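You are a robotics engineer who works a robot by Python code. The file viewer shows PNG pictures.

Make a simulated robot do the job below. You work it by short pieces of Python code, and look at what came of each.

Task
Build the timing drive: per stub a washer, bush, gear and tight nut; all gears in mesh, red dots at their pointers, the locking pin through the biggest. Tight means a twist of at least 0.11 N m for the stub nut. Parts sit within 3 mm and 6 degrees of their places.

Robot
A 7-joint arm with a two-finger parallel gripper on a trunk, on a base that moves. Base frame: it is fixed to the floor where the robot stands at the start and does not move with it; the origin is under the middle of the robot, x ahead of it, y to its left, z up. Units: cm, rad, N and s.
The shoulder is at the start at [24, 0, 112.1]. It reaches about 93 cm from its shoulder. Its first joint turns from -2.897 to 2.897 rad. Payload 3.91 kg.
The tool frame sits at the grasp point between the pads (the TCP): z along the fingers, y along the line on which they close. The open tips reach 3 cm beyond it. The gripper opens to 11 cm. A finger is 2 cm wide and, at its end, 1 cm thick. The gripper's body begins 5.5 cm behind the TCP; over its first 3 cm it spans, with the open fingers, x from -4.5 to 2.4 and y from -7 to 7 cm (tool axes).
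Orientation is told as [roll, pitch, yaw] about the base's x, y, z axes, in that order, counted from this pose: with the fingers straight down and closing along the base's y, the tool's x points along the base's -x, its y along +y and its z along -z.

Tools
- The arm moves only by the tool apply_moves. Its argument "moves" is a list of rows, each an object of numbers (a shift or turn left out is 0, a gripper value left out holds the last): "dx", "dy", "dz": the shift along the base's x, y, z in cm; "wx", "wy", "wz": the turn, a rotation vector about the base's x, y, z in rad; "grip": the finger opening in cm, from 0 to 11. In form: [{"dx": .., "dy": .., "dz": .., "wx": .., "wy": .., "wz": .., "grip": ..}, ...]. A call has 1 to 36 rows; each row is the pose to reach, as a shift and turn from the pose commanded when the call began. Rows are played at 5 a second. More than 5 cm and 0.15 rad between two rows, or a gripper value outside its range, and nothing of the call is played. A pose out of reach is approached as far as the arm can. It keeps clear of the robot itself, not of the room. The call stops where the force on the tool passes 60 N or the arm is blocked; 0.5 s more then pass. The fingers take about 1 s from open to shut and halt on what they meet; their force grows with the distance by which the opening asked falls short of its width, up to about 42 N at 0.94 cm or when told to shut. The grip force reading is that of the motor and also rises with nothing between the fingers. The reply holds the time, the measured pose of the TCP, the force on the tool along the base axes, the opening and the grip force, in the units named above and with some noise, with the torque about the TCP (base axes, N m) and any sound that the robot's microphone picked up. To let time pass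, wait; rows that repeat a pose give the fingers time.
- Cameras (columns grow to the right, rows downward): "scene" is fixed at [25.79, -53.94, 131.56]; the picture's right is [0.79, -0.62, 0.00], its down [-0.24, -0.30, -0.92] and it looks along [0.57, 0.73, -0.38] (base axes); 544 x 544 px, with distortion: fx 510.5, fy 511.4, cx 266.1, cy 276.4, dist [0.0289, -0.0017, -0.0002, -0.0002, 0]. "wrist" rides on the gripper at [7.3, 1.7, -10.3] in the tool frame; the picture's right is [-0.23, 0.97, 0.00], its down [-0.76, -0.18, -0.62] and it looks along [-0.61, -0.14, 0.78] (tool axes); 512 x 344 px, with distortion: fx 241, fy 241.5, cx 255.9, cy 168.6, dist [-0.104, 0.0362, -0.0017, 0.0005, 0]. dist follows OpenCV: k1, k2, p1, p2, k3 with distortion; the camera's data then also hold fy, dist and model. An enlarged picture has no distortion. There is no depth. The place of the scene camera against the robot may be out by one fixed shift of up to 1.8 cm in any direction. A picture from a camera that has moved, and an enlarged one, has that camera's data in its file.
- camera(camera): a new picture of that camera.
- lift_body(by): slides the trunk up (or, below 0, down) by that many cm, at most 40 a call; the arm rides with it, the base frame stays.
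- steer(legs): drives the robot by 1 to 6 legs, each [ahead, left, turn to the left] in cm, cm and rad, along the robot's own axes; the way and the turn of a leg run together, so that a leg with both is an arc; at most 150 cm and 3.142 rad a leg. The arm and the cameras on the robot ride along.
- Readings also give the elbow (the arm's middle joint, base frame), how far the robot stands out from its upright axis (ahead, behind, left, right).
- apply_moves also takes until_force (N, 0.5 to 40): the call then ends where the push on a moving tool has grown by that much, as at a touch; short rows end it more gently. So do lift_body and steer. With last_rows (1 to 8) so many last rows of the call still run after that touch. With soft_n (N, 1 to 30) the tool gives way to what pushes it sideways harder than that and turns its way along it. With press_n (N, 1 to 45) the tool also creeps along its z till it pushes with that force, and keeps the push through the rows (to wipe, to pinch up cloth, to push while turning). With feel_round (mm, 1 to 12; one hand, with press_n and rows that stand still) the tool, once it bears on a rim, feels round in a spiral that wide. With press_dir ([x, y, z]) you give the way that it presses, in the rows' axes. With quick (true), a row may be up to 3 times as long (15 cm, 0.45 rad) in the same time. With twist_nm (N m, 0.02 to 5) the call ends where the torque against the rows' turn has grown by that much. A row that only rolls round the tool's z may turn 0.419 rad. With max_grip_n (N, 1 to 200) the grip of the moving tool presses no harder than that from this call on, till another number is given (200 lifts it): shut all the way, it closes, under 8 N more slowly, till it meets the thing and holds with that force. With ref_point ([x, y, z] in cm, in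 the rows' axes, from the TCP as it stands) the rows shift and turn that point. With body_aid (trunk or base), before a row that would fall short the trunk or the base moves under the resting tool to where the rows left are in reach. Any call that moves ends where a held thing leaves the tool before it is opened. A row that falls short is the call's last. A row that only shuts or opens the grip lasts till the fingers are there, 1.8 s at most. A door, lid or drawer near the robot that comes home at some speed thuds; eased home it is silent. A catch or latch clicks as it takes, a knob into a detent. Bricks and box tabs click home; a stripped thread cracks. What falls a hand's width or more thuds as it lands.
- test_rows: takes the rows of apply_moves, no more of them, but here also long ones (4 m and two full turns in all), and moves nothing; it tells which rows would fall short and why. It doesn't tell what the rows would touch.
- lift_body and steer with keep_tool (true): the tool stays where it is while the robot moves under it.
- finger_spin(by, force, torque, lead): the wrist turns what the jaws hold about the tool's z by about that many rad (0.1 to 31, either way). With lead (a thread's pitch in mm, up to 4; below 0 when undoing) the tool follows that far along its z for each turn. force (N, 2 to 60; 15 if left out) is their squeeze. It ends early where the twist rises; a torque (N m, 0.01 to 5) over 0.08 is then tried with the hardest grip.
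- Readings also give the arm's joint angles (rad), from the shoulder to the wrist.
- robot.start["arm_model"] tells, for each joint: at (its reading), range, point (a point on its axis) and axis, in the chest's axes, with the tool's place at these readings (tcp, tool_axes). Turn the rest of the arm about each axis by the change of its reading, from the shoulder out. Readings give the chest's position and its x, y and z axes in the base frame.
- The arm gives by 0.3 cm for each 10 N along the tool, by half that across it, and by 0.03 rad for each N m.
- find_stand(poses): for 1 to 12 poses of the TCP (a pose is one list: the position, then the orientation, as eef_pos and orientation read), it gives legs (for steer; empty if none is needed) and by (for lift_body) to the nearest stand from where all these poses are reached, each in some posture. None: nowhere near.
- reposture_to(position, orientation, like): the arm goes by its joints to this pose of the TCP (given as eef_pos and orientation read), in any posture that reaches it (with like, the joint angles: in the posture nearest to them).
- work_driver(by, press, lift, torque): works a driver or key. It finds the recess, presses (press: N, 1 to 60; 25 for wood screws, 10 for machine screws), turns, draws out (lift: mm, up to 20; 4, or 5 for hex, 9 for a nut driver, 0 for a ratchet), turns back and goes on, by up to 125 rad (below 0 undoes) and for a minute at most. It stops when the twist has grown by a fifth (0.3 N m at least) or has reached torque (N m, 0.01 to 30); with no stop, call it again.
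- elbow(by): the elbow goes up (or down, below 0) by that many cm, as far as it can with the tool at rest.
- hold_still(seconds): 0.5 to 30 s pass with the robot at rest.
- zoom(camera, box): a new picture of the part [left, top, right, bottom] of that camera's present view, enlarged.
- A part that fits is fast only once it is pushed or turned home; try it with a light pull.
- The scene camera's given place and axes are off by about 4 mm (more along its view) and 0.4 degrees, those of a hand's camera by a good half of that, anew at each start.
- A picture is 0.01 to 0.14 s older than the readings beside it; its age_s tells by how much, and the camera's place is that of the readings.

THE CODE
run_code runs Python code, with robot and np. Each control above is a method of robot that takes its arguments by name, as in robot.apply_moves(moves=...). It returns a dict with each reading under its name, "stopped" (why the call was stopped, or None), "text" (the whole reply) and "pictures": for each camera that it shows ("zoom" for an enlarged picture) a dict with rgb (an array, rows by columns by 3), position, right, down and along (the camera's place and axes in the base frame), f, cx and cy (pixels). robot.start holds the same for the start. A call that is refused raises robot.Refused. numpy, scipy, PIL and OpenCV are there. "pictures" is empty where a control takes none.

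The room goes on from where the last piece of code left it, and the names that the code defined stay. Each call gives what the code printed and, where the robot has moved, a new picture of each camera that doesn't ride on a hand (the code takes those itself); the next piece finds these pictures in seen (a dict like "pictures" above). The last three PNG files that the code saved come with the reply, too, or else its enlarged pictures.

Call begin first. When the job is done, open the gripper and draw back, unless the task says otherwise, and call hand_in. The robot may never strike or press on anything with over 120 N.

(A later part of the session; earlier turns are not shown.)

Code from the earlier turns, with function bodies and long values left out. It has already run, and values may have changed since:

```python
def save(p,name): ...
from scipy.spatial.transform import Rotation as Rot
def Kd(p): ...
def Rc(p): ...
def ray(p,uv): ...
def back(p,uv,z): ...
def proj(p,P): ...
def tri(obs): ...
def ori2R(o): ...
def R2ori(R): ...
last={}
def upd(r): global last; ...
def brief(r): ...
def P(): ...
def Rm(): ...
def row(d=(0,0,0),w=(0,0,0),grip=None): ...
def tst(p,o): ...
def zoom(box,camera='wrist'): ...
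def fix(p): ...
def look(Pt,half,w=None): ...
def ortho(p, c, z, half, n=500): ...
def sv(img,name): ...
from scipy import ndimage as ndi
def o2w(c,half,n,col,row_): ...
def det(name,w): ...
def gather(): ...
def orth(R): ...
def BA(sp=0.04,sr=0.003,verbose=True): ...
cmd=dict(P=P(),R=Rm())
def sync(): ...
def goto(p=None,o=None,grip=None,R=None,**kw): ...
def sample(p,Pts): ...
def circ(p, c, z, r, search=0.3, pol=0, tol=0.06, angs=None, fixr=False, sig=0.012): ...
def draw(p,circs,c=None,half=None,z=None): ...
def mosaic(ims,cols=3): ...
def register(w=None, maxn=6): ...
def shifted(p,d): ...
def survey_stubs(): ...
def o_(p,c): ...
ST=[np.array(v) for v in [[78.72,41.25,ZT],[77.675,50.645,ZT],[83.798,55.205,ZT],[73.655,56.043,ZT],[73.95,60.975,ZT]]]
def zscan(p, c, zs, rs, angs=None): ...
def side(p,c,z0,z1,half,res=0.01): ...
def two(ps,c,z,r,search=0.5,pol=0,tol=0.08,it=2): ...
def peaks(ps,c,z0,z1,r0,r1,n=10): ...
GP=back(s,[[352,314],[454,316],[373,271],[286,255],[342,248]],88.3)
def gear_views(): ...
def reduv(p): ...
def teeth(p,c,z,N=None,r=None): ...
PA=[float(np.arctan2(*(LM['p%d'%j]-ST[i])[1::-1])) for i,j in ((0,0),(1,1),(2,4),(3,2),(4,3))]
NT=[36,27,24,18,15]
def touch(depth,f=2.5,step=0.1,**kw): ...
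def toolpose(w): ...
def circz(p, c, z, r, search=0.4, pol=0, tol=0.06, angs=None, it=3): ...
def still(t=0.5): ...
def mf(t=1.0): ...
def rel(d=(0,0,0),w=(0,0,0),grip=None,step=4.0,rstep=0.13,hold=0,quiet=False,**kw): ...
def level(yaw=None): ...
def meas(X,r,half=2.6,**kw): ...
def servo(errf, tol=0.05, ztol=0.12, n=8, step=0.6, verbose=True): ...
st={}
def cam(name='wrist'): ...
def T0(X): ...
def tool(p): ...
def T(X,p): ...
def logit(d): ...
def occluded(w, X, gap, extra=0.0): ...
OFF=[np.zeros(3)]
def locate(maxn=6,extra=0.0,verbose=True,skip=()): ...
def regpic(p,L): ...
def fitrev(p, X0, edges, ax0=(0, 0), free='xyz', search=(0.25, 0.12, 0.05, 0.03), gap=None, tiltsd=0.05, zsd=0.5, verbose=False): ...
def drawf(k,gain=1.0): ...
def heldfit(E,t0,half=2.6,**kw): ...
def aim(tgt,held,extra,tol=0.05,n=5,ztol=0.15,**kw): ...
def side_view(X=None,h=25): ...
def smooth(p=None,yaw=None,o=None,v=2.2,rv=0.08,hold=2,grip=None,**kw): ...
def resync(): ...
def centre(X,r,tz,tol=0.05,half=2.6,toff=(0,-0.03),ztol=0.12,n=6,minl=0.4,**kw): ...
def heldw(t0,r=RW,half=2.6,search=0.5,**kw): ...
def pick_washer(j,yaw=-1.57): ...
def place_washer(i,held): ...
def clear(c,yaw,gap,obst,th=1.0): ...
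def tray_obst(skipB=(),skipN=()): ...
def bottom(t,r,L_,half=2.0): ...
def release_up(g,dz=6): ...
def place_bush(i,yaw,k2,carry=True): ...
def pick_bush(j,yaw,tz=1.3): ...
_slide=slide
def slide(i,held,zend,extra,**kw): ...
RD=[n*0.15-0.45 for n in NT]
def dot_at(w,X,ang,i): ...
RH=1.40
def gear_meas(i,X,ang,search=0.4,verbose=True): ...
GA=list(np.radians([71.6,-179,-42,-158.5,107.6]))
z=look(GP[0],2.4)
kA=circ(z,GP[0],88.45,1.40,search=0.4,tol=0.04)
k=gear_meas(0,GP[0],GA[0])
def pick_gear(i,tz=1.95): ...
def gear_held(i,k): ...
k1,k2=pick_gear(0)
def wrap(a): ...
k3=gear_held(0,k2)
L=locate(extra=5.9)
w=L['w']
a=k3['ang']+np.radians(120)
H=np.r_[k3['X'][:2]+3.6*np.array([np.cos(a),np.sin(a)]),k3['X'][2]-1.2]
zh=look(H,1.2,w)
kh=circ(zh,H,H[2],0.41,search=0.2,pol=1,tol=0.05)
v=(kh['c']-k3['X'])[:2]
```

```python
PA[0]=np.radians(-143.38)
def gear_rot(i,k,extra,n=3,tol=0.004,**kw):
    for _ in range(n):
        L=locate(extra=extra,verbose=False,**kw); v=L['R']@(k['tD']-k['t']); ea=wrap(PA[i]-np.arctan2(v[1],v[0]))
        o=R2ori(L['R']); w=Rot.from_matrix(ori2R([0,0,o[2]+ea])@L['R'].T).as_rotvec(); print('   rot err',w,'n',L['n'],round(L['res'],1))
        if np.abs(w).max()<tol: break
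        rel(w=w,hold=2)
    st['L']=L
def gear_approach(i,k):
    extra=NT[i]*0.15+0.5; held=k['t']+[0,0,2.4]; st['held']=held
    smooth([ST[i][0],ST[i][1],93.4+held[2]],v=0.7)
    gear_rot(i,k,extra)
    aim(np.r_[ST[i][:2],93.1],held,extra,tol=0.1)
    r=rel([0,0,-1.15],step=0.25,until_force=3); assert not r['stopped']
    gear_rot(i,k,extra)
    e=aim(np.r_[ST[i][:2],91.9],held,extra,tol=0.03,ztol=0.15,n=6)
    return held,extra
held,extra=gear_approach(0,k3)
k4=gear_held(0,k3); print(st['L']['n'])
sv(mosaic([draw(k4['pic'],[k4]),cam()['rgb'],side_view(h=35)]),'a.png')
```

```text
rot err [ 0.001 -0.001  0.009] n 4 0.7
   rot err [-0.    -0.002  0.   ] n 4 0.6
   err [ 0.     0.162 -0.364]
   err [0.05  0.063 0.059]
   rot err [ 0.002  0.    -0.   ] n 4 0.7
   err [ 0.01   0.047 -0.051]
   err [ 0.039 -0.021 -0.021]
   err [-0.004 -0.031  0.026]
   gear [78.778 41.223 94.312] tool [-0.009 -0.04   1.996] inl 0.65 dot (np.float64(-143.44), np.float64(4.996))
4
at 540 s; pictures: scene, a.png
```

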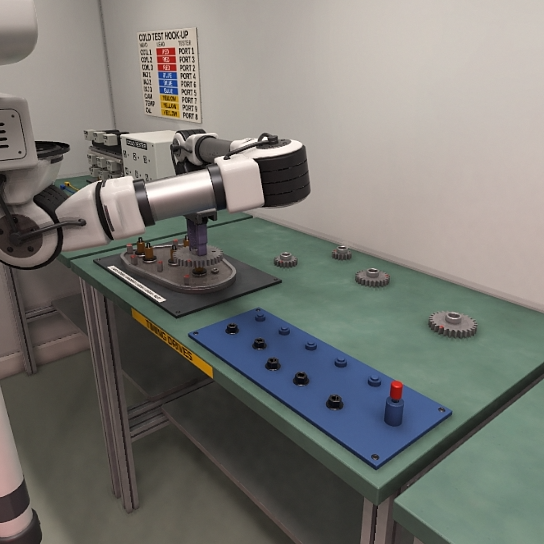

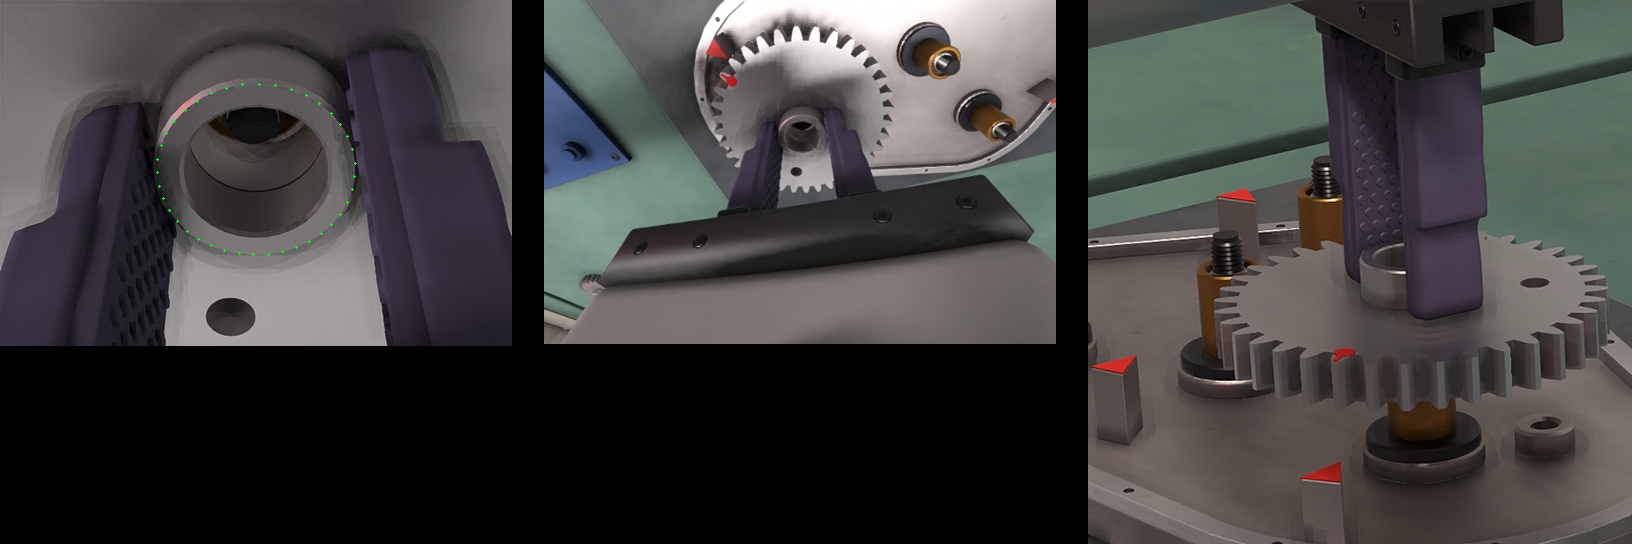

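```python
r=rel([0,0,-1.0],step=0.1,until_force=7); brief(r); print(mf())
L=locate(extra=extra); st['L']=L; print(L['P']+L['R']@held-np.r_[ST[0][:2],0])
if not r['stopped']:
    ok=_slide(0,held,88.95,extra,tries=1); print(ok)
k4=gear_held(0,k3)
sv(mosaic([draw(k4['pic'],[k4]),cam()['rgb'],side_view(h=35)]),'a.png')
```

```text
t 542.0 pos [79.05, 41.26, 95.24] ori [-0.006, -0.001, -0.063] F [1.0, -2.1, -8.7] T [-0.1, -0.06, 0.01] gap 2.87 gf 42.3 stop None
[ 1.24 -2.76 -8.7 ]
   loc ['p0', 's4'] shift [-0.063 -0.084 -0.   ] rot [-1.341  0.988  0.586] maxres 0.3
[ 0.031  0.039 90.846]
   at [0.043 0.031 0.067] F [-0.4  -0.3  -8.47] stop True
True
   gear [78.802 41.436 91.345] tool [-0.01  -0.04   1.998] inl 0.77 dot (np.float64(-143.36), np.float64(4.996))
at 548 s; pictures: scene, a.png
```

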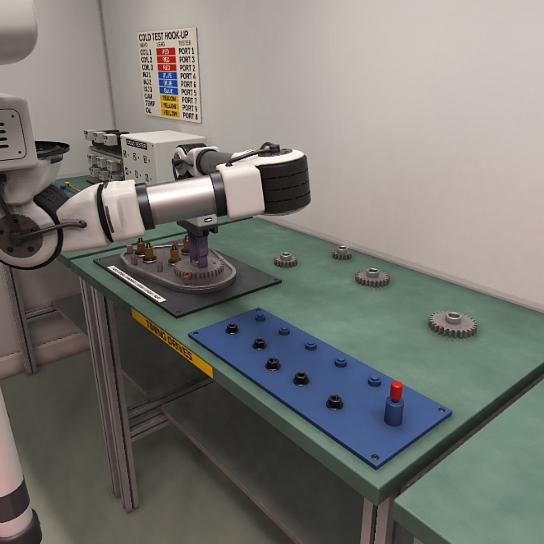

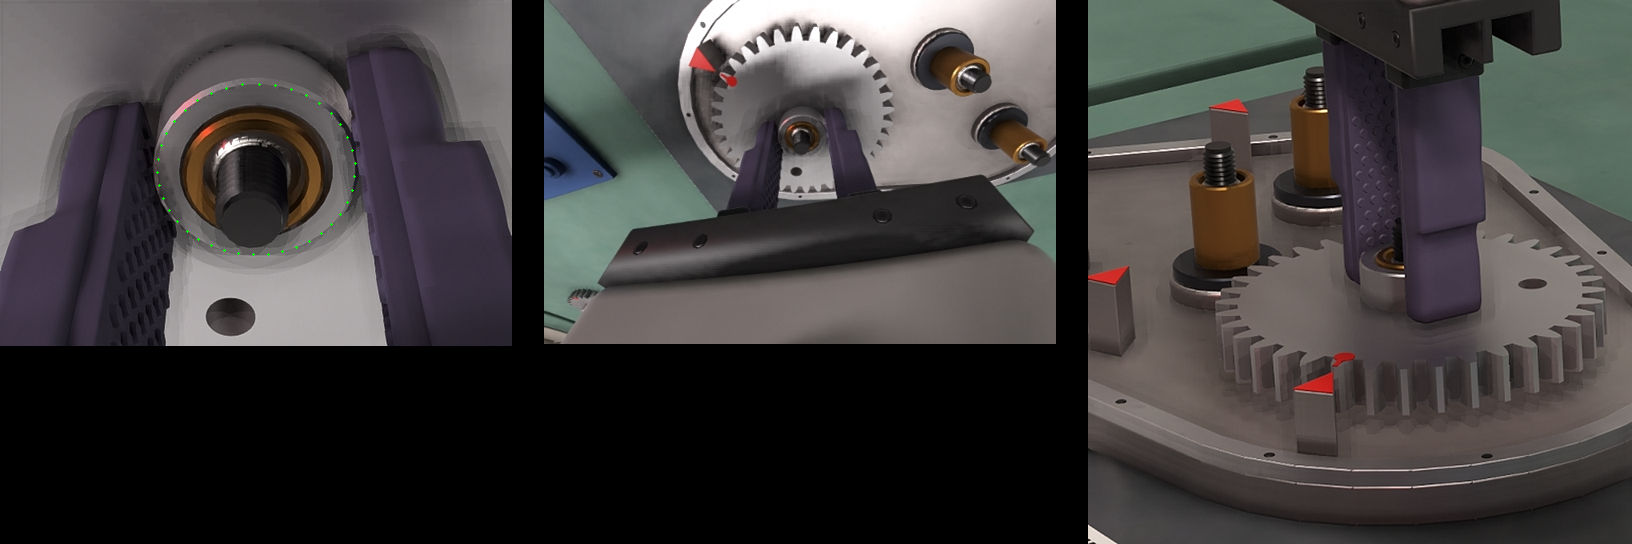

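```python
release_up(3.8,7)
def check_gear(i,L=None):
    if L is None: L=locate(verbose=False,skip=SKIP)
    X=np.r_[ST[i][:2],91.35]; D,zd=dot_at(L['w'],X+OFF[0],PA[i],i)
    if D is None: print('   no dot',i); return None
    Dm=L['f'](D); c=L['f'](L['w']['position']); Dm=c+(Dm-c)*(90.16-c[2])/(Dm[2]-c[2]); v=(Dm-X)[:2]
    print('   gear',i,'dot off by deg',round(np.degrees(wrap(np.arctan2(v[1],v[0])-PA[i])),2),'r',round(np.linalg.norm(v)-RD[i],3)); return zd['rgb']
SKIP=()
a=check_gear(0); sv(mosaic([a,cam()['rgb']],2),'a.png')
for i,y in ((1,-1.2),(2,-2.9),(3,-0.5),(4,-1.4)): print(i,tst(np.r_[GP[i][:2],90.4],[0,0,y]))
print(robot.find_stand(poses=[[*GP[4][:2],90.4,0,0,-1.4],[*GP[1][:2],90.4,0,0,-1.2],[*ST[4][:2],93.3,0,0,-1.25]])['text'])
```

```text
gear 0 dot off by deg 0.13 r -0.019
1 every row is in reach
2 every row is in reach
3 every row is in reach
4 would fall short: row 1 (row 1: the arm is stretched; short by 4.2 cm and 0.14 rad; no clear posture reaches the last pose from here; it does with the base 10.0 cm ahead and 0.0 to the left; it does with the tool turned by [0.087, -0.524, 0.0] rad about the base axes; with body_aid the robot looks for a place from which the rows are in reach)
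legs: [[22.5, 0.0, 0.0]]
by: 0.0
at 552 s; pictures: scene, a.png
```

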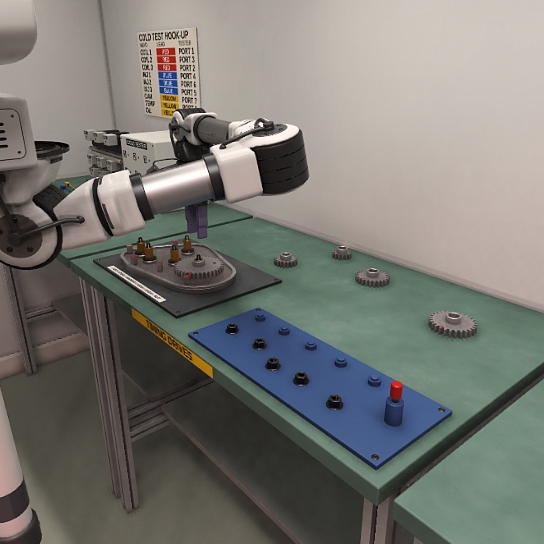

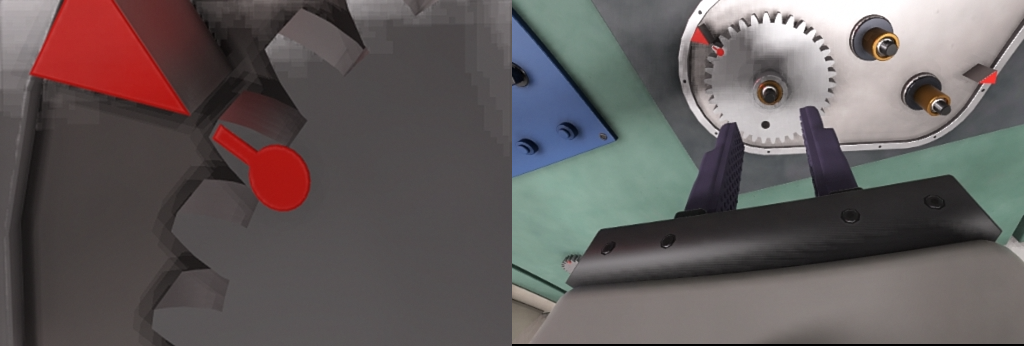

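```python
def dot_at(w,X,ang,i):
    D=np.r_[X[:2]+RD[i]*np.array([np.cos(ang),np.sin(ang)]),X[2]-1.19]
    z=look(D,1.3,w); half=1.2; n=240
    im=ortho(z,D,D[2],half,n).astype(float); red=(im[...,0]-0.5*(im[...,1]+im[...,2]))/(im[...,0]+10); m=(red>0.42)&(im[...,0]>50)
    m=ndi.binary_opening(m,structure=np.hypot(*np.mgrid[-16:17,-16:17])<=16)
    lab,k=ndi.label(m); best=None
    for j in range(1,k+1):
        mm=lab==j; ar=mm.sum()*1e-4; cy,cx=ndi.center_of_mass(mm); dd=np.hypot(cx-120,cy-120)
        if 0.22<ar<0.36 and (best is None or dd<best[0]): best=(dd,cx,cy,ar)
    if best is None: return None,z
    return np.r_[o2w(D,half,n,best[1],best[2]),D[2]],z
smooth([73,45,102],yaw=-0.6)
r=upd(robot.steer(legs=[[7,0,0]])); print(r['text']); resync()
L=locate(); a=check_gear(0,L); sv(cam()['rgb'],'a.png')
for i,y in ((1,-1.2),(2,-2.9),(3,-0.5),(4,-1.4)): print(i,tst(np.r_[GP[i][:2],90.4],[0,0,y]))
```

```text
time_s: 555.4
eef_pos: [80.04, 44.89, 101.91]
orientation: [0.002, -0.005, -0.597]
ft_force: [0.0, -0.9, -0.1]
ft_torque: [-0.03, -0.02, 0.02]
finger_gap: 3.75
gripper_force: 0.1
joint angles: [0.49, 1.878, -1.429, 2.14, -1.239, 1.524, -0.883]
elbow: [79.67, 8.9, 123.32]
trunk travel left (down, up): [-63.1, 5.1]
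robot x, y, heading: [23.72, 21.79, 0.001]
stands out: [63.7, 34.0, 34.0, 34.0]
chest position: [37.99, 21.78, 111.6]
chest axes: [[1.0, -0.0017, 0.0003], [0.0017, 1.0, 0.0], [-0.0003, 0.0, 1.0]]
   loc ['s5', 'p0', 's4', 's1', 's3', 's0'] shift [-0.033 -0.05   0.047] rot [-0.083  0.004 -0.045] maxres 0.4
   gear 0 dot off by deg 0.58 r 0.057
1 every row is in reach
2 every row is in reach
3 every row is in reach
4 every row is in reach
at 555 s; pictures: scene, a.png
```

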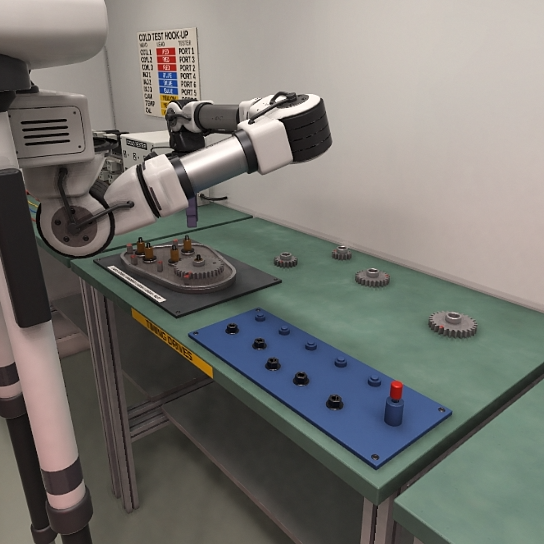

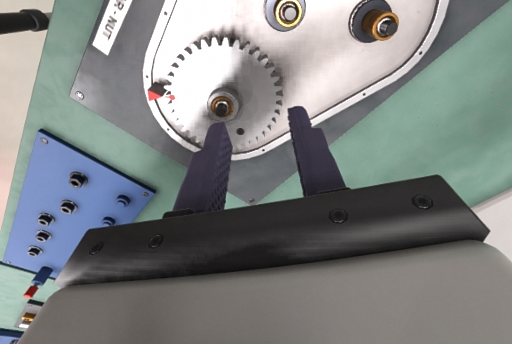

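```python
def fetch_gear(i,yaw,via=None):
    if via is not None: smooth(via[:3],yaw=via[3],v=3)
    smooth([GP[i][0],GP[i][1],99],yaw=yaw,grip=4.4,v=2.5); smooth([GP[i][0],GP[i][1],92.5],v=1.5); print(last['joint angles'],last['elbow'])
    k1,k2=pick_gear(i); print(k1['tD'],k2['tD'])
    return k1,k2
def carry_gear(i,k2):
    y0=R2ori(cmd['R'])[2]; dy=wrap(PA[i]-k2['ang']); mid=(cmd['P']+np.r_[ST[i][:2],99.5])/2
    smooth(mid,yaw=y0+dy/2,v=1.2,rv=0.05); smooth([ST[i][0],ST[i][1],99.5],yaw=y0+dy,v=1.2,rv=0.05); print(last['joint angles'])
    k3=gear_held(i,k2); print(k3['tD']); return k3
k1,k2=fetch_gear(1,-0.75)
k3=carry_gear(1,k2)
assert np.linalg.norm(k3['t']-k2['t'])<0.15
held,extra=gear_approach(1,k3)
k4=gear_held(1,k3); print(st['L']['n'])
sv(mosaic([draw(k4['pic'],[k4]),cam()['rgb'],side_view(h=35)]),'a.png')
```

```text
[1.04, 1.611, -1.593, 1.141, -1.524, 1.569, -2.292] [69.62, -7.58, 112.83]
   err [-0.148 -0.089 -0.091]
   err [ 0.051 -0.002 -0.006]
   err [ 0.052  0.015 -0.185]
   err [ 0.059  0.009 -0.09 ]
   err [-0.07   0.004 -0.036]
   err [ 0.002 -0.077 -0.035]
   err [ 0.072  0.001 -0.048]
   err [ 0.017  0.045 -0.033]
t 570.8 pos [105.32, -7.63, 90.39] ori [0.002, 0.002, -0.75] F [0.4, -0.8, 4.2] T [0.04, -0.15, 0.04] gap 2.87 gf 42.1 stop None
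   gear [105.181  -7.527  88.409] tool [ 0.033 -0.035  1.988] inl 0.62 dot (np.float64(-179.15), np.float64(3.634))
weight [ 0.69 -0.35 -7.61]
   gear [105.341  -7.437  97.47 ] tool [ 0.033 -0.037  1.988] inl 0.78 dot (np.float64(-179.17), np.float64(3.634))
[ 2.656 -2.55   3.176] [ 2.656 -2.552  3.179]
[0.307, 1.822, -1.485, 2.1, -1.314, 1.515, -0.984]
   gear [77.605 50.545 97.572] tool [ 0.04  -0.033  1.964] inl 0.93 dot (np.float64(-157.07), np.float64(3.63))
[ 2.664 -2.544  3.151]
   rot err [-0.001  0.002  0.007] n 6 0.4
   rot err [ 0.005 -0.003 -0.004] n 6 0.6
   rot err [-0.001  0.001 -0.002] n 6 0.4
   err [ 0.023  0.026 -0.308]
   err [ 0.01   0.025 -0.019]
   rot err [-0.001  0.    -0.002] n 6 0.6
   err [-0.023  0.036 -0.   ]
   err [ 0.015 -0.045 -0.056]
   err [ 0.021  0.026 -0.02 ]
   gear [77.645 50.768 94.237] tool [ 0.037 -0.035  1.973] inl 0.9 dot (np.float64(-156.59), np.float64(3.63))
6
at 594 s; pictures: scene, a.png
```

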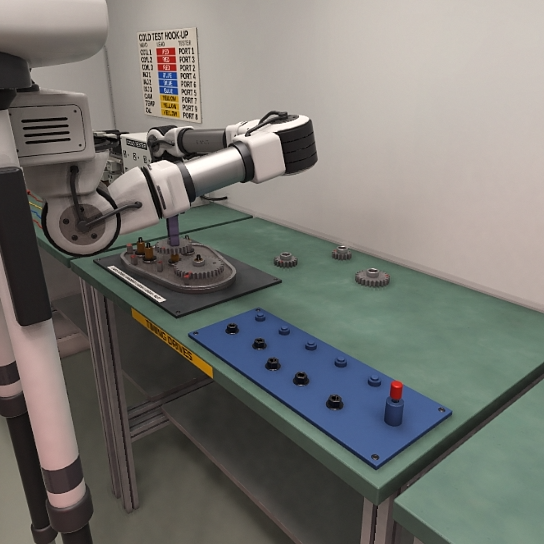

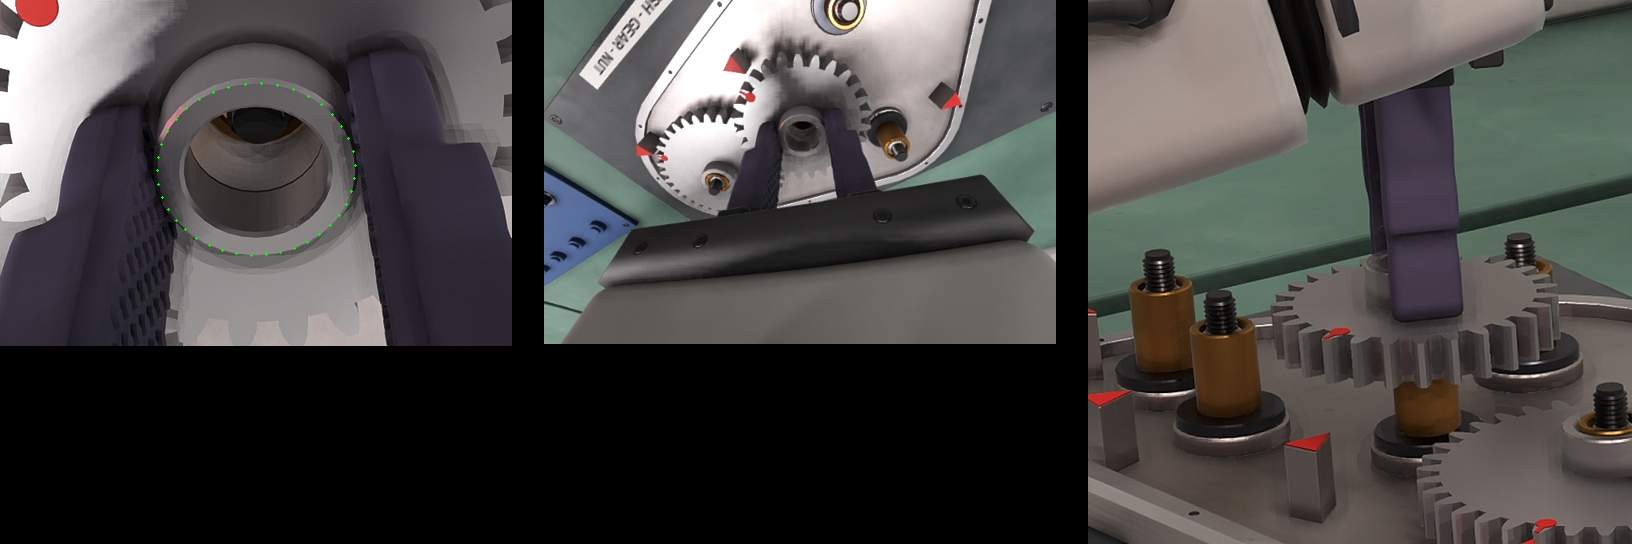

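```python
def gear_down(i,k,held,extra):
    f0=mf()
    r=rel([0,0,-1.35],step=0.1,until_force=7); F=mf()-f0
    L=locate(extra=extra,verbose=False); X=L['P']+L['R']@held; v=L['R']@(k['tD']-k['t'])
    print('   on bush',X-np.r_[ST[i][:2],0],'F',F,'ang',np.degrees(wrap(np.arctan2(v[1],v[0])-PA[i])))
    if r['stopped']: return False
    if np.linalg.norm(F[:2])>2.5: rel(np.r_[np.clip(F[:2]*0.015,-0.08,0.08),0],hold=1)
    r=rel([0,0,88.7-X[2]],step=0.08,until_force=6,quiet=True); F=mf()-f0
    L=locate(extra=extra,verbose=False); st['L']=L; X=L['P']+L['R']@held; v=L['R']@(k['tD']-k['t'])
    print('   down',X-np.r_[ST[i][:2],0],'F',F,'ang',np.degrees(wrap(np.arctan2(v[1],v[0])-PA[i])),bool(r['stopped']))
    return X[2]<89.15
ok=gear_down(1,k3,held,extra); print(ok)
k4=gear_held(1,k3)
sv(mosaic([draw(k4['pic'],[k4]),cam()['rgb'],side_view(h=35)]),'a.png')
```

```text
on bush [-0.006  0.012 90.646] F [2.7  0.52 1.29] ang 0.1552132185242006
   down [ 0.048 -0.005 89.106] F [0.   0.25 0.05] ang 0.14670260775095134 True
True
   gear [77.697 50.565 91.428] tool [ 0.039 -0.036  1.97 ] inl 0.78 dot (np.float64(-156.67), np.float64(3.629))
at 605 s; pictures: scene, a.png
```

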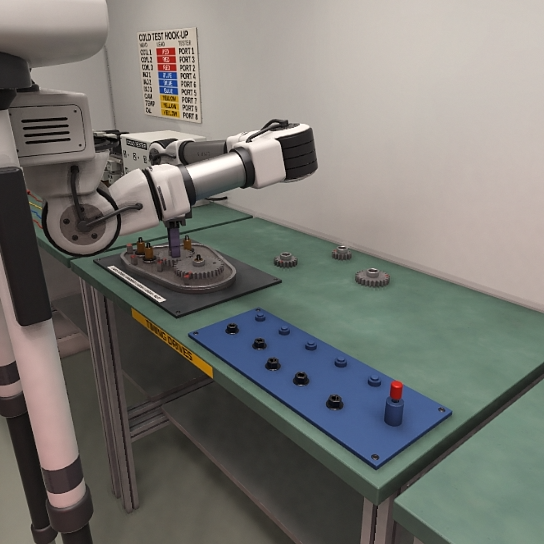

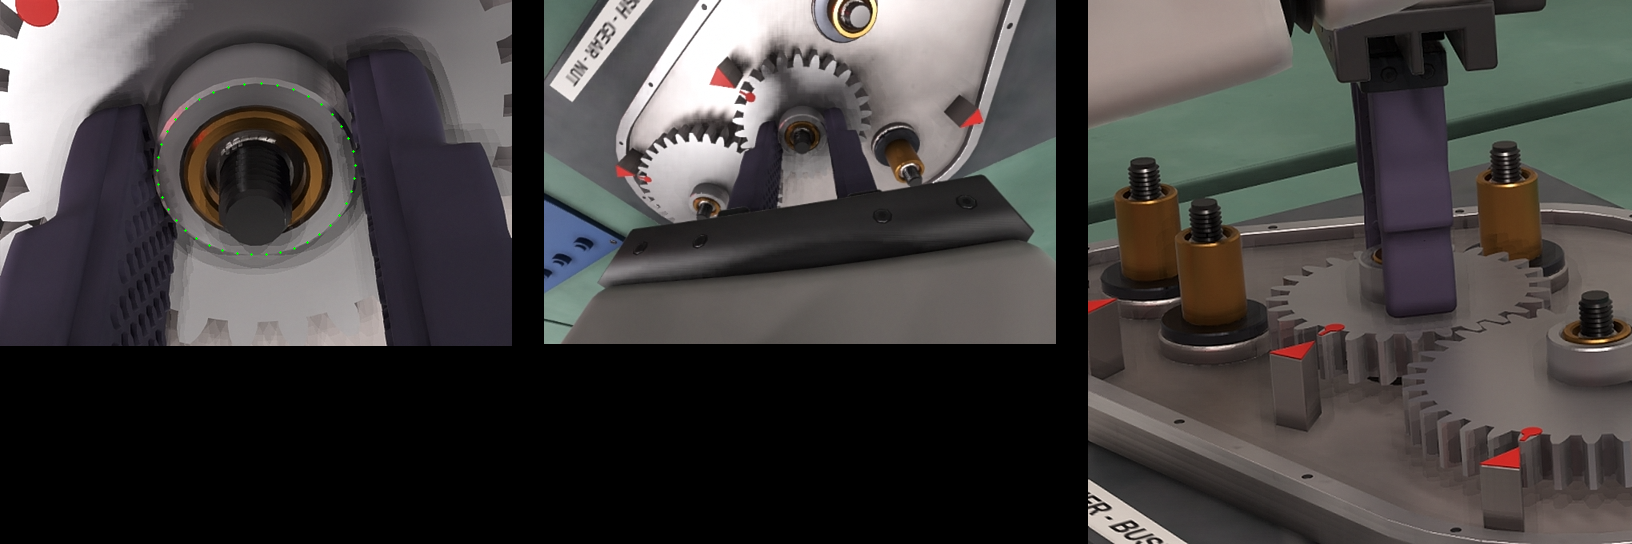

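```python
release_up(3.8,7); L=locate(verbose=False); check_gear(1,L); check_gear(0,L)
k1,k2=fetch_gear(2,-4.0,via=[96,30,100,-2.3])
y0=-4.0
smooth([97,36,99.5],yaw=-2.8,v=1.2,rv=0.05); k2b=gear_held(2,k2); dy=wrap(PA[2]-k2b['ang'])
smooth([ST[2][0],ST[2][1],99.5],yaw=-2.8+dy,v=1.2,rv=0.05); print(last['joint angles']); k3=gear_held(2,k2); print(k3['tD'])
assert np.linalg.norm(k3['t']-k2['t'])<0.15
held,extra=gear_approach(2,k3)
k4=gear_held(2,k3); print(st['L']['n'])
sv(mosaic([draw(k4['pic'],[k4]),cam()['rgb'],side_view(h=35)]),'a.png')
```

```text
gear 1 dot off by deg 0.32 r -0.002
   gear 0 dot off by deg 1.65 r 0.067
[0.661, 1.799, -1.868, 1.232, -1.246, 1.377, 1.365] [78.19, 2.74, 118.92]
   err [-0.162 -0.009 -0.195]
   err [ 0.023 -0.035  0.174]
   err [ 0.06  -0.053 -0.151]
   err [-0.029 -0.001  0.053]
t 626.2 pos [110.61, 17.06, 90.34] ori [0.0, -0.007, 2.279] F [-1.1, -1.0, 0.1] T [0.08, -0.06, -0.04] gap 2.8 gf 42.0 stop None
   gear [110.399  17.13   88.412] tool [-0.03  -0.031  1.904] inl 0.77 dot (np.float64(-41.94), np.float64(3.166))
weight [-0.16 -0.04 -4.4 ]
   gear [110.445  17.08   97.579] tool [-0.033 -0.029  1.905] inl 0.89 dot (np.float64(-41.83), np.float64(3.167))
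[ 3.115 -0.44   3.079] [ 3.113 -0.441  3.077]
   gear [96.951 36.015 97.544] tool [-0.051 -0.027  1.938] inl 0.88 dot (np.float64(26.93), np.float64(3.176))
[0.176, 1.855, -1.578, 1.826, -1.299, 1.499, 0.077]
   gear [83.784 55.236 97.572] tool [-0.033 -0.025  1.929] inl 0.82 dot (np.float64(98.73), np.float64(3.167))
[ 3.099 -0.547  3.1  ]
   rot err [ 0.004  0.002 -0.035] n 6 0.9
   rot err [-0.008 -0.     0.   ] n 6 1.3
   rot err [0.005 0.002 0.   ] n 6 1.3
   err [-0.036  0.059 -0.405]
   err [ 0.015 -0.015  0.042]
   rot err [-0.001 -0.006 -0.002] n 6 1.2
   rot err [-0.003  0.007  0.003] n 6 1.2
   rot err [0.004 0.001 0.   ] n 6 1.2
   err [ 0.045 -0.067 -0.035]
   err [-0.059 -0.012  0.016]
   err [ 0.079 -0.003 -0.039]
   err [-0.047  0.046  0.052]
   err [ 0.042 -0.046 -0.097]
   err [-0.068  0.    -0.039]
   gear [83.943 55.357 94.297] tool [-0.039 -0.028  1.946] inl 0.82 dot (np.float64(97.12), np.float64(3.166))
6
at 652 s; pictures: scene, a.png
```

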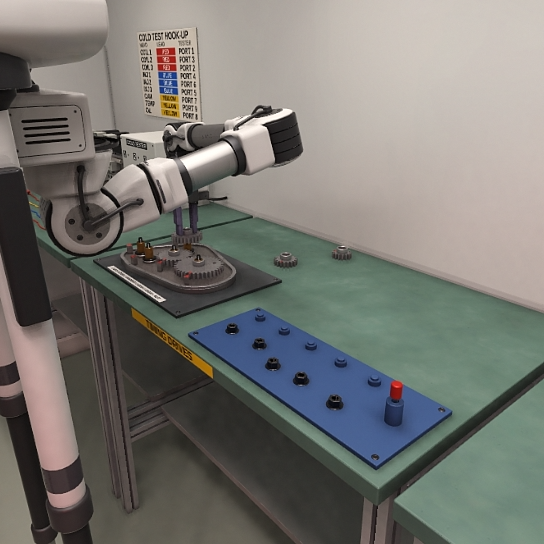

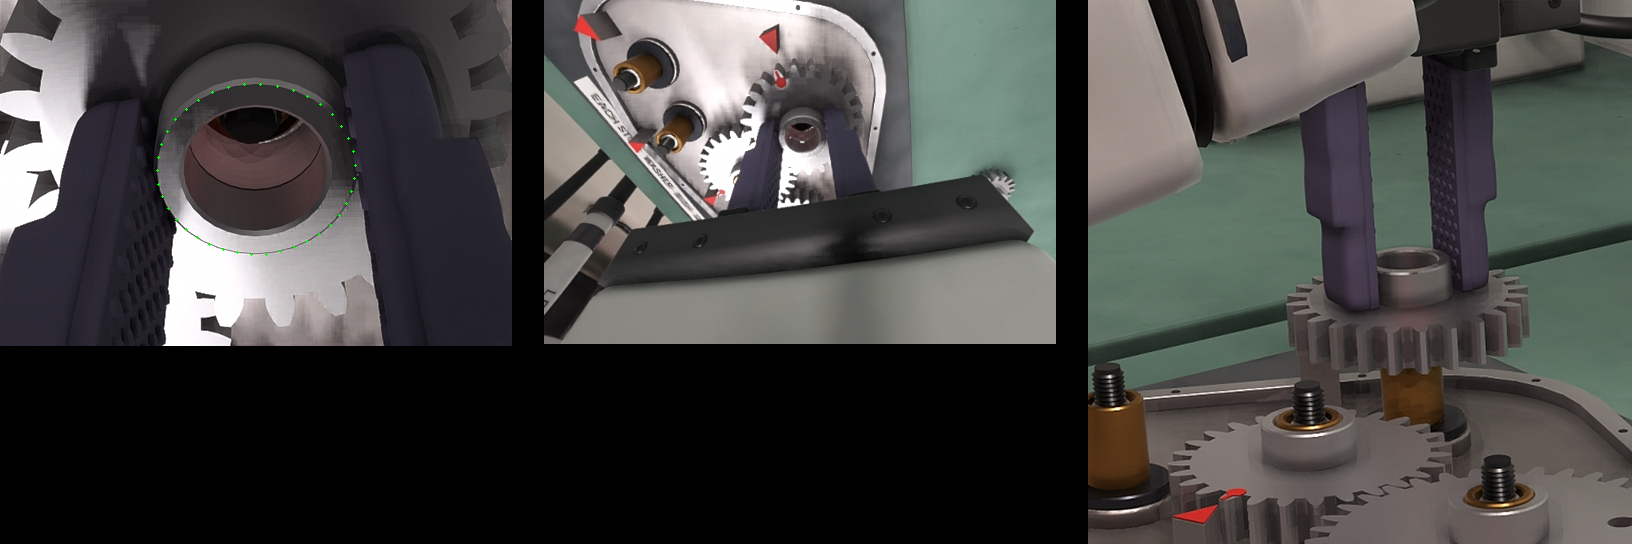

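```python
aim(np.r_[ST[2][:2],91.8],held,extra,tol=0.035,ztol=0.15,n=4)
ok=gear_down(2,k4,held,extra); print(ok)
k5=gear_held(2,k4)
sv(mosaic([draw(k5['pic'],[k5]),cam()['rgb'],side_view(h=35)]),'a.png')
```

```text
err [-0.069  0.001 -0.139]
   err [0.062 0.006 0.02 ]
   err [-0.037  0.062 -0.031]
   err [ 0.025 -0.009  0.011]
   on bush [-0.006  0.    90.425] F [ 0.24 -0.62  0.13] ang 0.24829241635699814
   down [ 0.01  -0.016 89.149] F [-0.07 -0.23  1.95] ang 0.2588487445966374 True
True
   gear [83.918 55.201 91.397] tool [-0.051 -0.033  1.968] inl 0.78 dot (np.float64(96.94), np.float64(3.173))
at 665 s; pictures: scene, a.png
```

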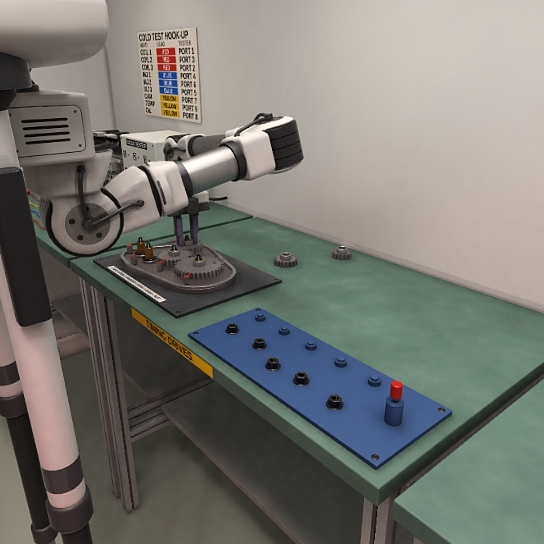

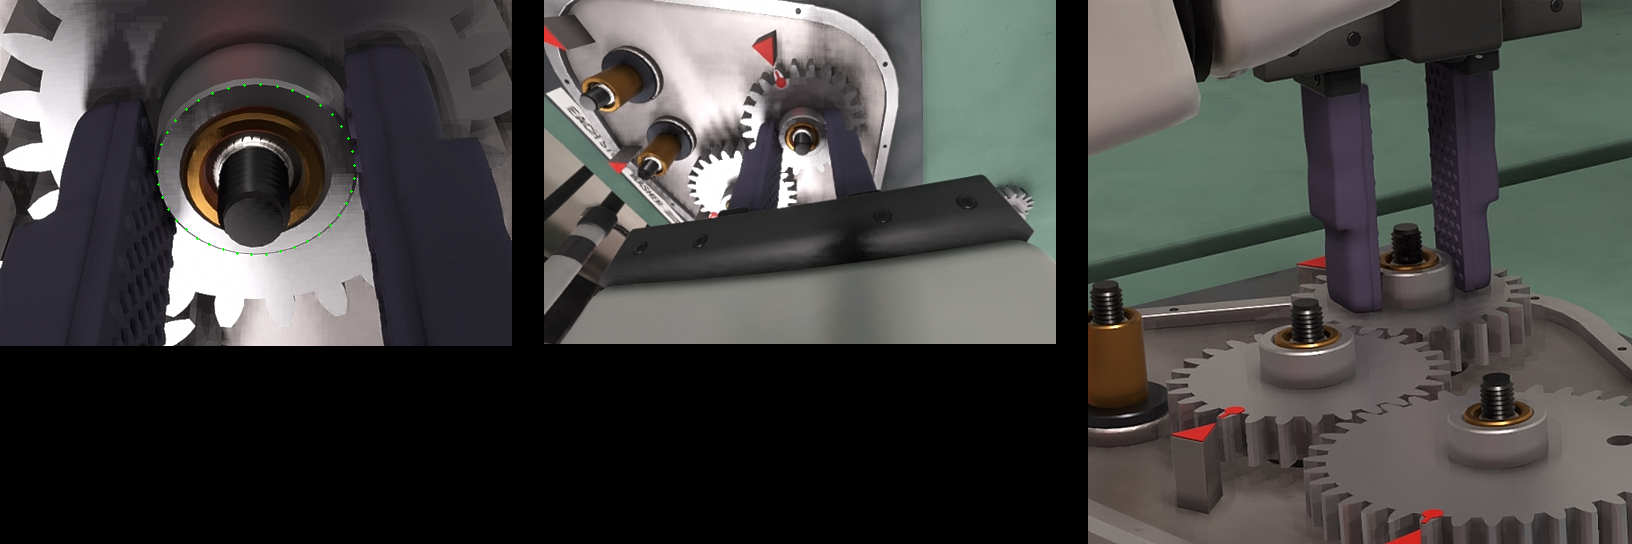

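```python
release_up(3.8,7); L=locate(verbose=False); check_gear(2,L)
smooth([108,33,103],o=[0,-0.25,0],v=2.5); wa=fix(cam())
smooth([110,33,97],o=[0,-0.1,0],v=1.5); wb=fix(cam())
sv(mosaic([wa['rgb'],wb['rgb'],side_view([121,32,90],50)]),'a.png')
smooth([104,36,100],o=[0,0,-0.25],v=2)
```

```text
gear 2 dot off by deg 0.36 r -0.018
at 676 s; pictures: scene, a.png
```

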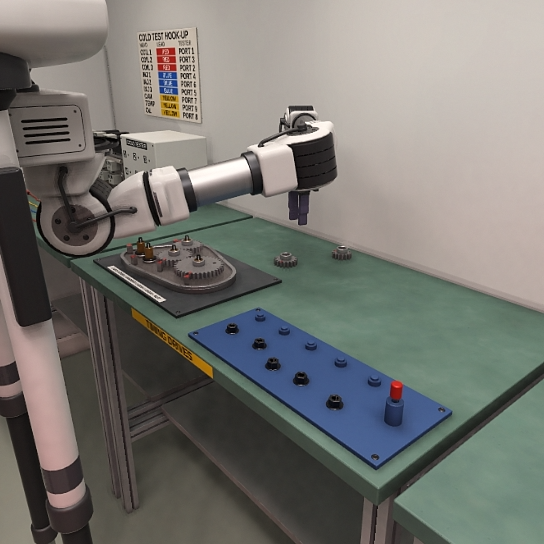

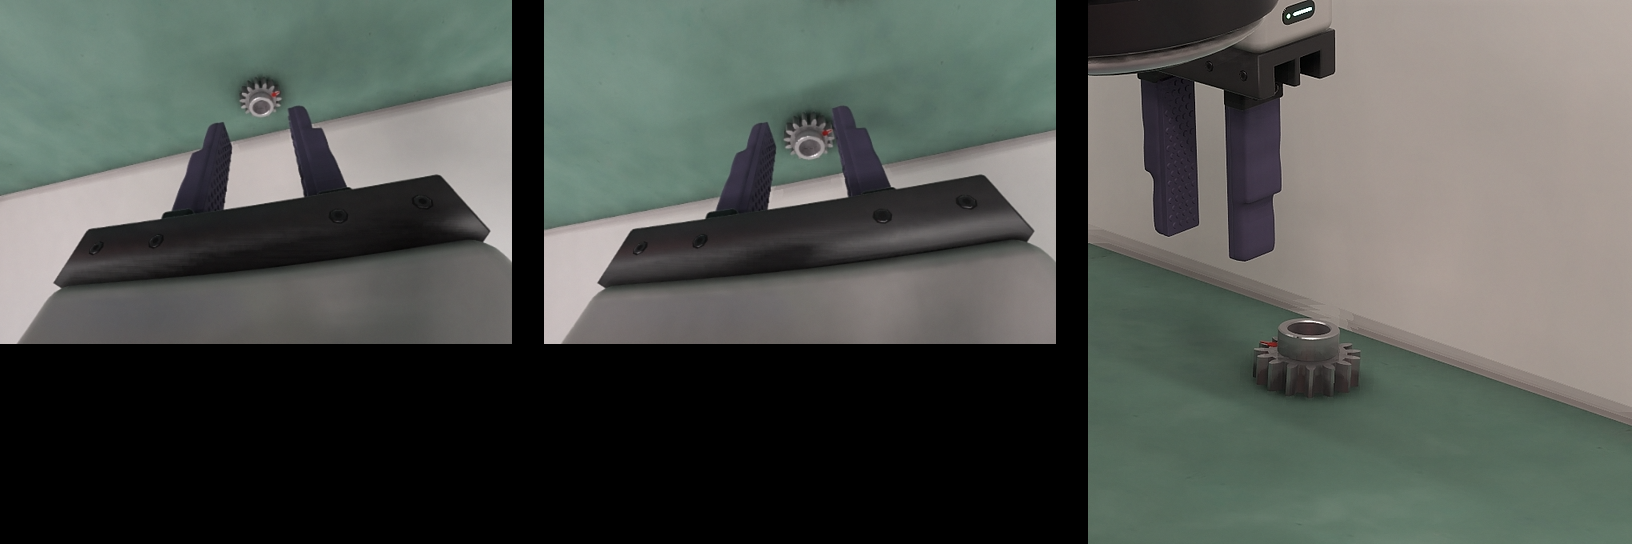

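```python
print(back(wa,[[100,171],[255,137],[400,104]],86.05)); print(back(wb,[[60,224],[260,181],[450,143]],86.05))
k1,k2=fetch_gear(3,-0.25)
k3=carry_gear(3,k2)
assert np.linalg.norm(k3['t']-k2['t'])<0.15
held,extra=gear_approach(3,k3)
k4=gear_held(3,k3); print(st['L']['n'])
sv(mosaic([draw(k4['pic'],[k4]),cam()['rgb'],side_view(h=35)]),'a.png')
```

```text
[[123.674   3.01   86.05 ]
 [123.345  30.275  86.05 ]
 [122.493  50.88   86.05 ]]
[[125.396  -2.572  86.05 ]
 [123.337  30.565  86.05 ]
 [122.736  53.194  86.05 ]]
[0.485, 1.663, -1.634, 1.553, -1.473, 1.508, -1.836] [81.53, 8.02, 115.09]
   err [-0.05   0.004 -0.177]
   err [-0.042  0.027 -0.327]
   err [-0.039  0.019 -0.044]
t 683.5 pos [101.96, 37.86, 90.35] ori [0.004, 0.002, -0.246] F [1.3, -0.6, -0.1] T [-0.02, -0.01, -0.01] gap 2.81 gf 41.9 stop None
   gear [101.919  37.943  88.489] tool [-0.013 -0.037  1.991] inl 0.61 dot (np.float64(-158.38), np.float64(2.27))
weight [-0.22  0.11 -2.74]
   gear [102.056  38.039  97.5  ] tool [-0.006 -0.032  1.973] inl 0.84 dot (np.float64(-158.38), np.float64(2.272))
[ 1.827 -1.365  3.181] [ 1.835 -1.361  3.167]
[0.124, 1.859, -1.518, 2.047, -1.292, 1.484, -0.623]
   gear [73.829 56.172 97.662] tool [-0.005 -0.034  1.978] inl 0.79 dot (np.float64(-178.66), np.float64(2.264))
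[ 1.832 -1.359  3.166]
   rot err [-0.002  0.     0.005] n 6 4.4
   rot err [-0.001  0.001 -0.004] n 6 2.2
   rot err [-0.001  0.001 -0.004] n 6 2.1
   err [-0.077  0.045 -0.351]
   err [0.131 0.072 0.011]
   err [ 0.06  -0.012 -0.012]
   rot err [-0.001  0.     0.005] n 6 2.6
   rot err [-0.002  0.     0.005] n 6 2.9
   rot err [ 0.005 -0.006 -0.007] n 6 5.3
   err [-0.009  0.047 -0.075]
   err [-0.01  -0.097  0.004]
   err [ 0.043 -0.029 -0.019]
   err [-0.043  0.025 -0.05 ]
   err [ 0.03  -0.044  0.064]
   err [ 0.018 -0.04   0.06 ]
   gear [73.676 56.171 94.205] tool [-0.012 -0.037  1.991] inl 0.81 dot (np.float64(-178.58), np.float64(2.265))
6
at 706 s; pictures: scene, a.png
```

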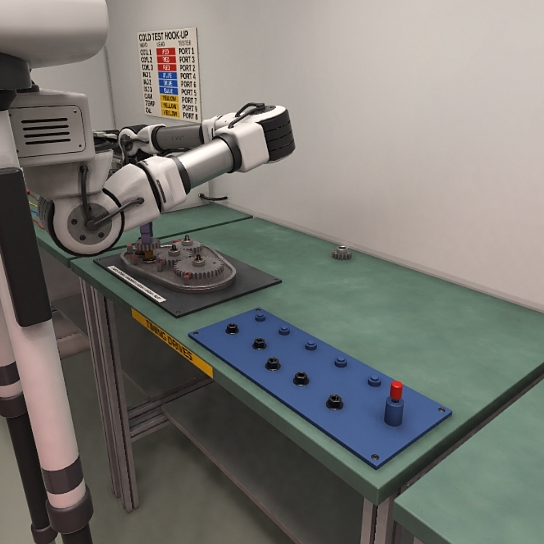

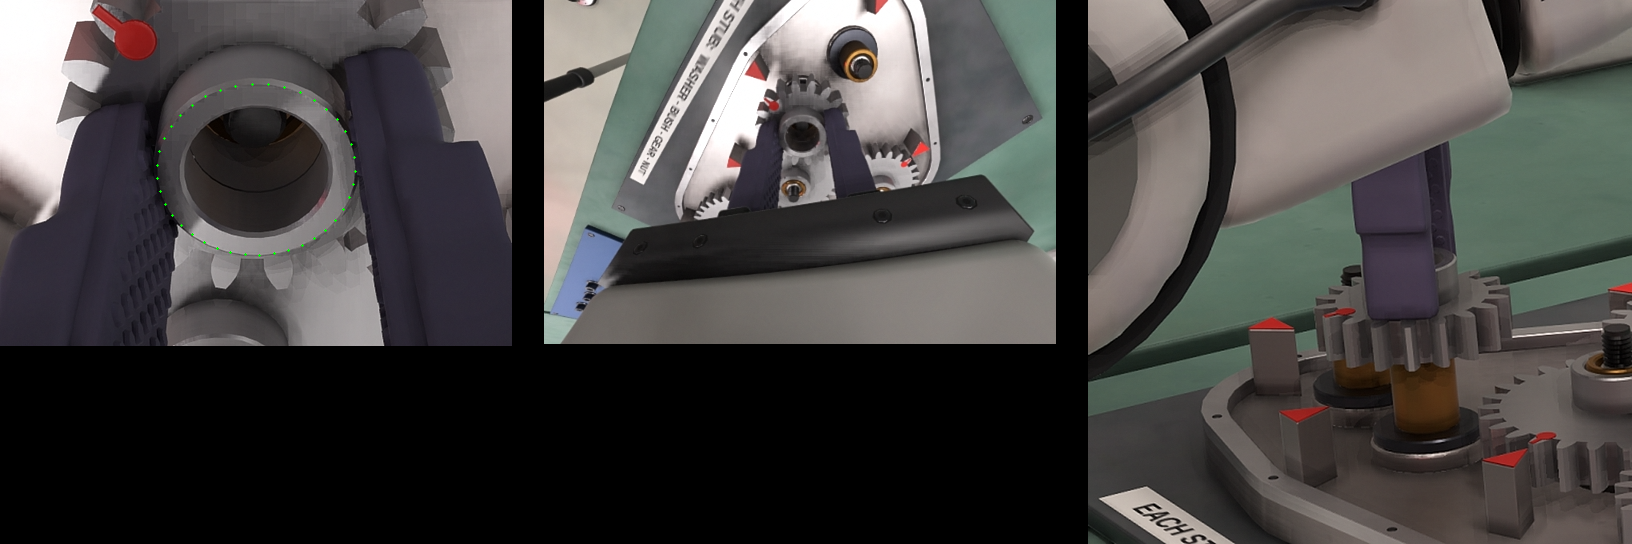

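```python
L=locate(extra=extra,skip=('p4','p3')); print(L['P']+L['R']@held-np.r_[ST[3][:2],0])
ok=gear_down(3,k4,held,extra); print(ok)
k5=gear_held(3,k4)
sv(mosaic([draw(k5['pic'],[k5]),cam()['rgb'],side_view(h=35)]),'a.png')
```

```text
loc ['p2', 's7', 's10', 'p1', 's6', 's5'] shift [-0.036 -0.103  0.025] rot [0.622 0.054 0.612] maxres 4.5
[-0.017  0.044 91.84 ]
   on bush [ 0.008 -0.041 90.511] F [-0.16 -0.04 -0.43] ang -0.23491038602159198
   down [ 0.05   0.007 89.083] F [-0.02  0.11 -0.36] ang -0.22153944016158356 True
True
   gear [73.682 56.111 91.448] tool [-0.02  -0.038  2.006] inl 0.82 dot (np.float64(-178.74), np.float64(2.268))
at 717 s; pictures: scene, a.png
```

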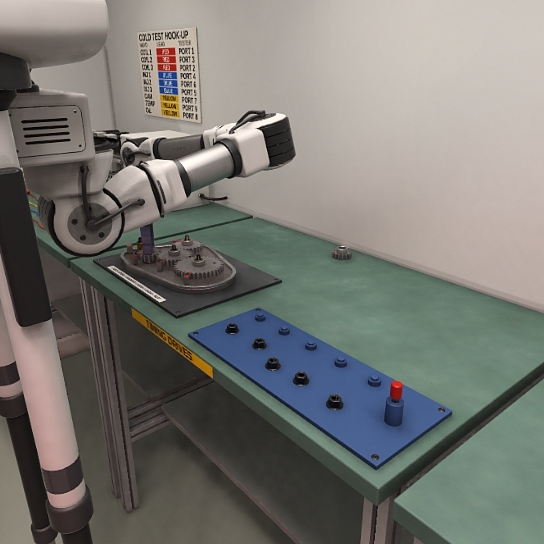

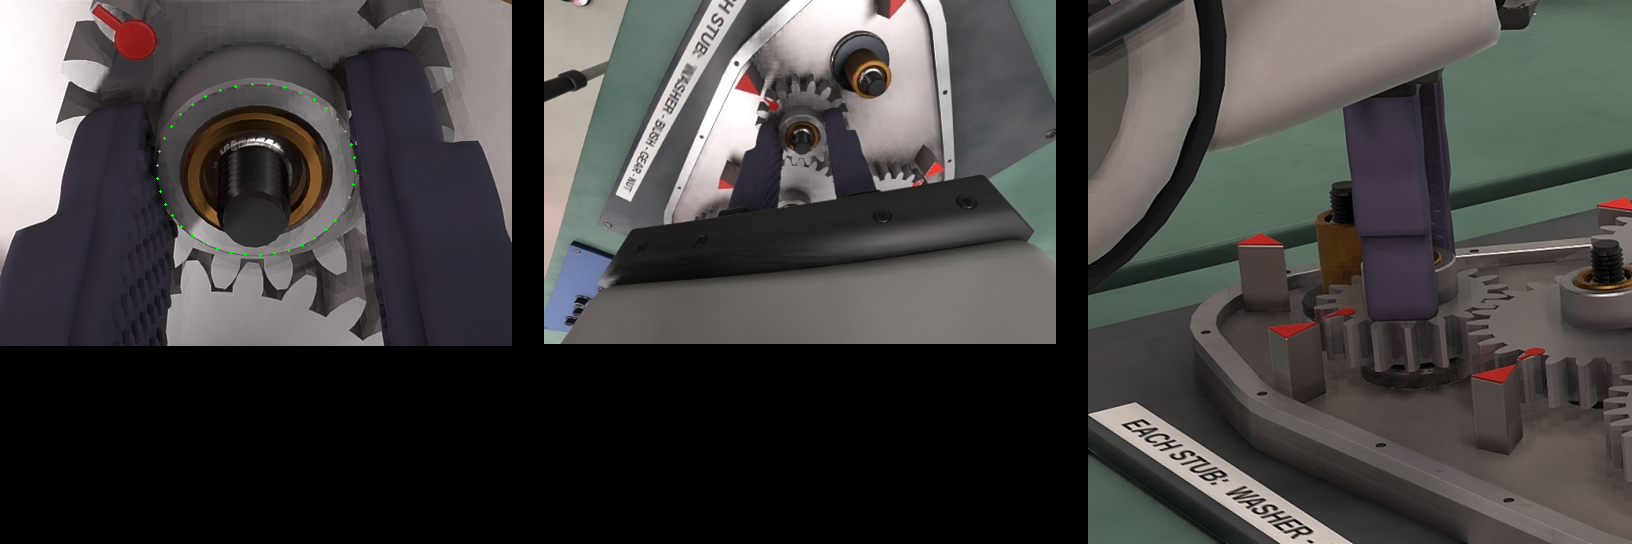

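```python
release_up(3.8,7); L=locate(verbose=False); check_gear(3,L)
smooth([100,38,100],yaw=-0.1,grip=4.4,v=2.5)
print(tst([115.9,32.4,90.55],[0,-0.2,0]))
smooth([114.6,32.4,97],o=[0,-0.2,0],v=1.5)
smooth([115.5,32.4,92.6],v=1.0,until_force=5); print(last['joint angles'])
k=meas(GP[4],RH,2.4,search=0.6); print(k['X'],T(k['X'],k['pic']),k['inl'])
sv(mosaic([draw(k['pic'],[k]),side_view(P()+[0,0,9],80)],2),'a.png')
```

```text
gear 3 dot off by deg 0.3 r -0.041
every row is in reach
[0.41, 1.628, -1.634, 1.157, -1.63, 1.388, -2.386]
[116.445  32.54   88.371] [-0.119 -0.064  4.311] 0.725
at 729 s; pictures: scene, a.png
```

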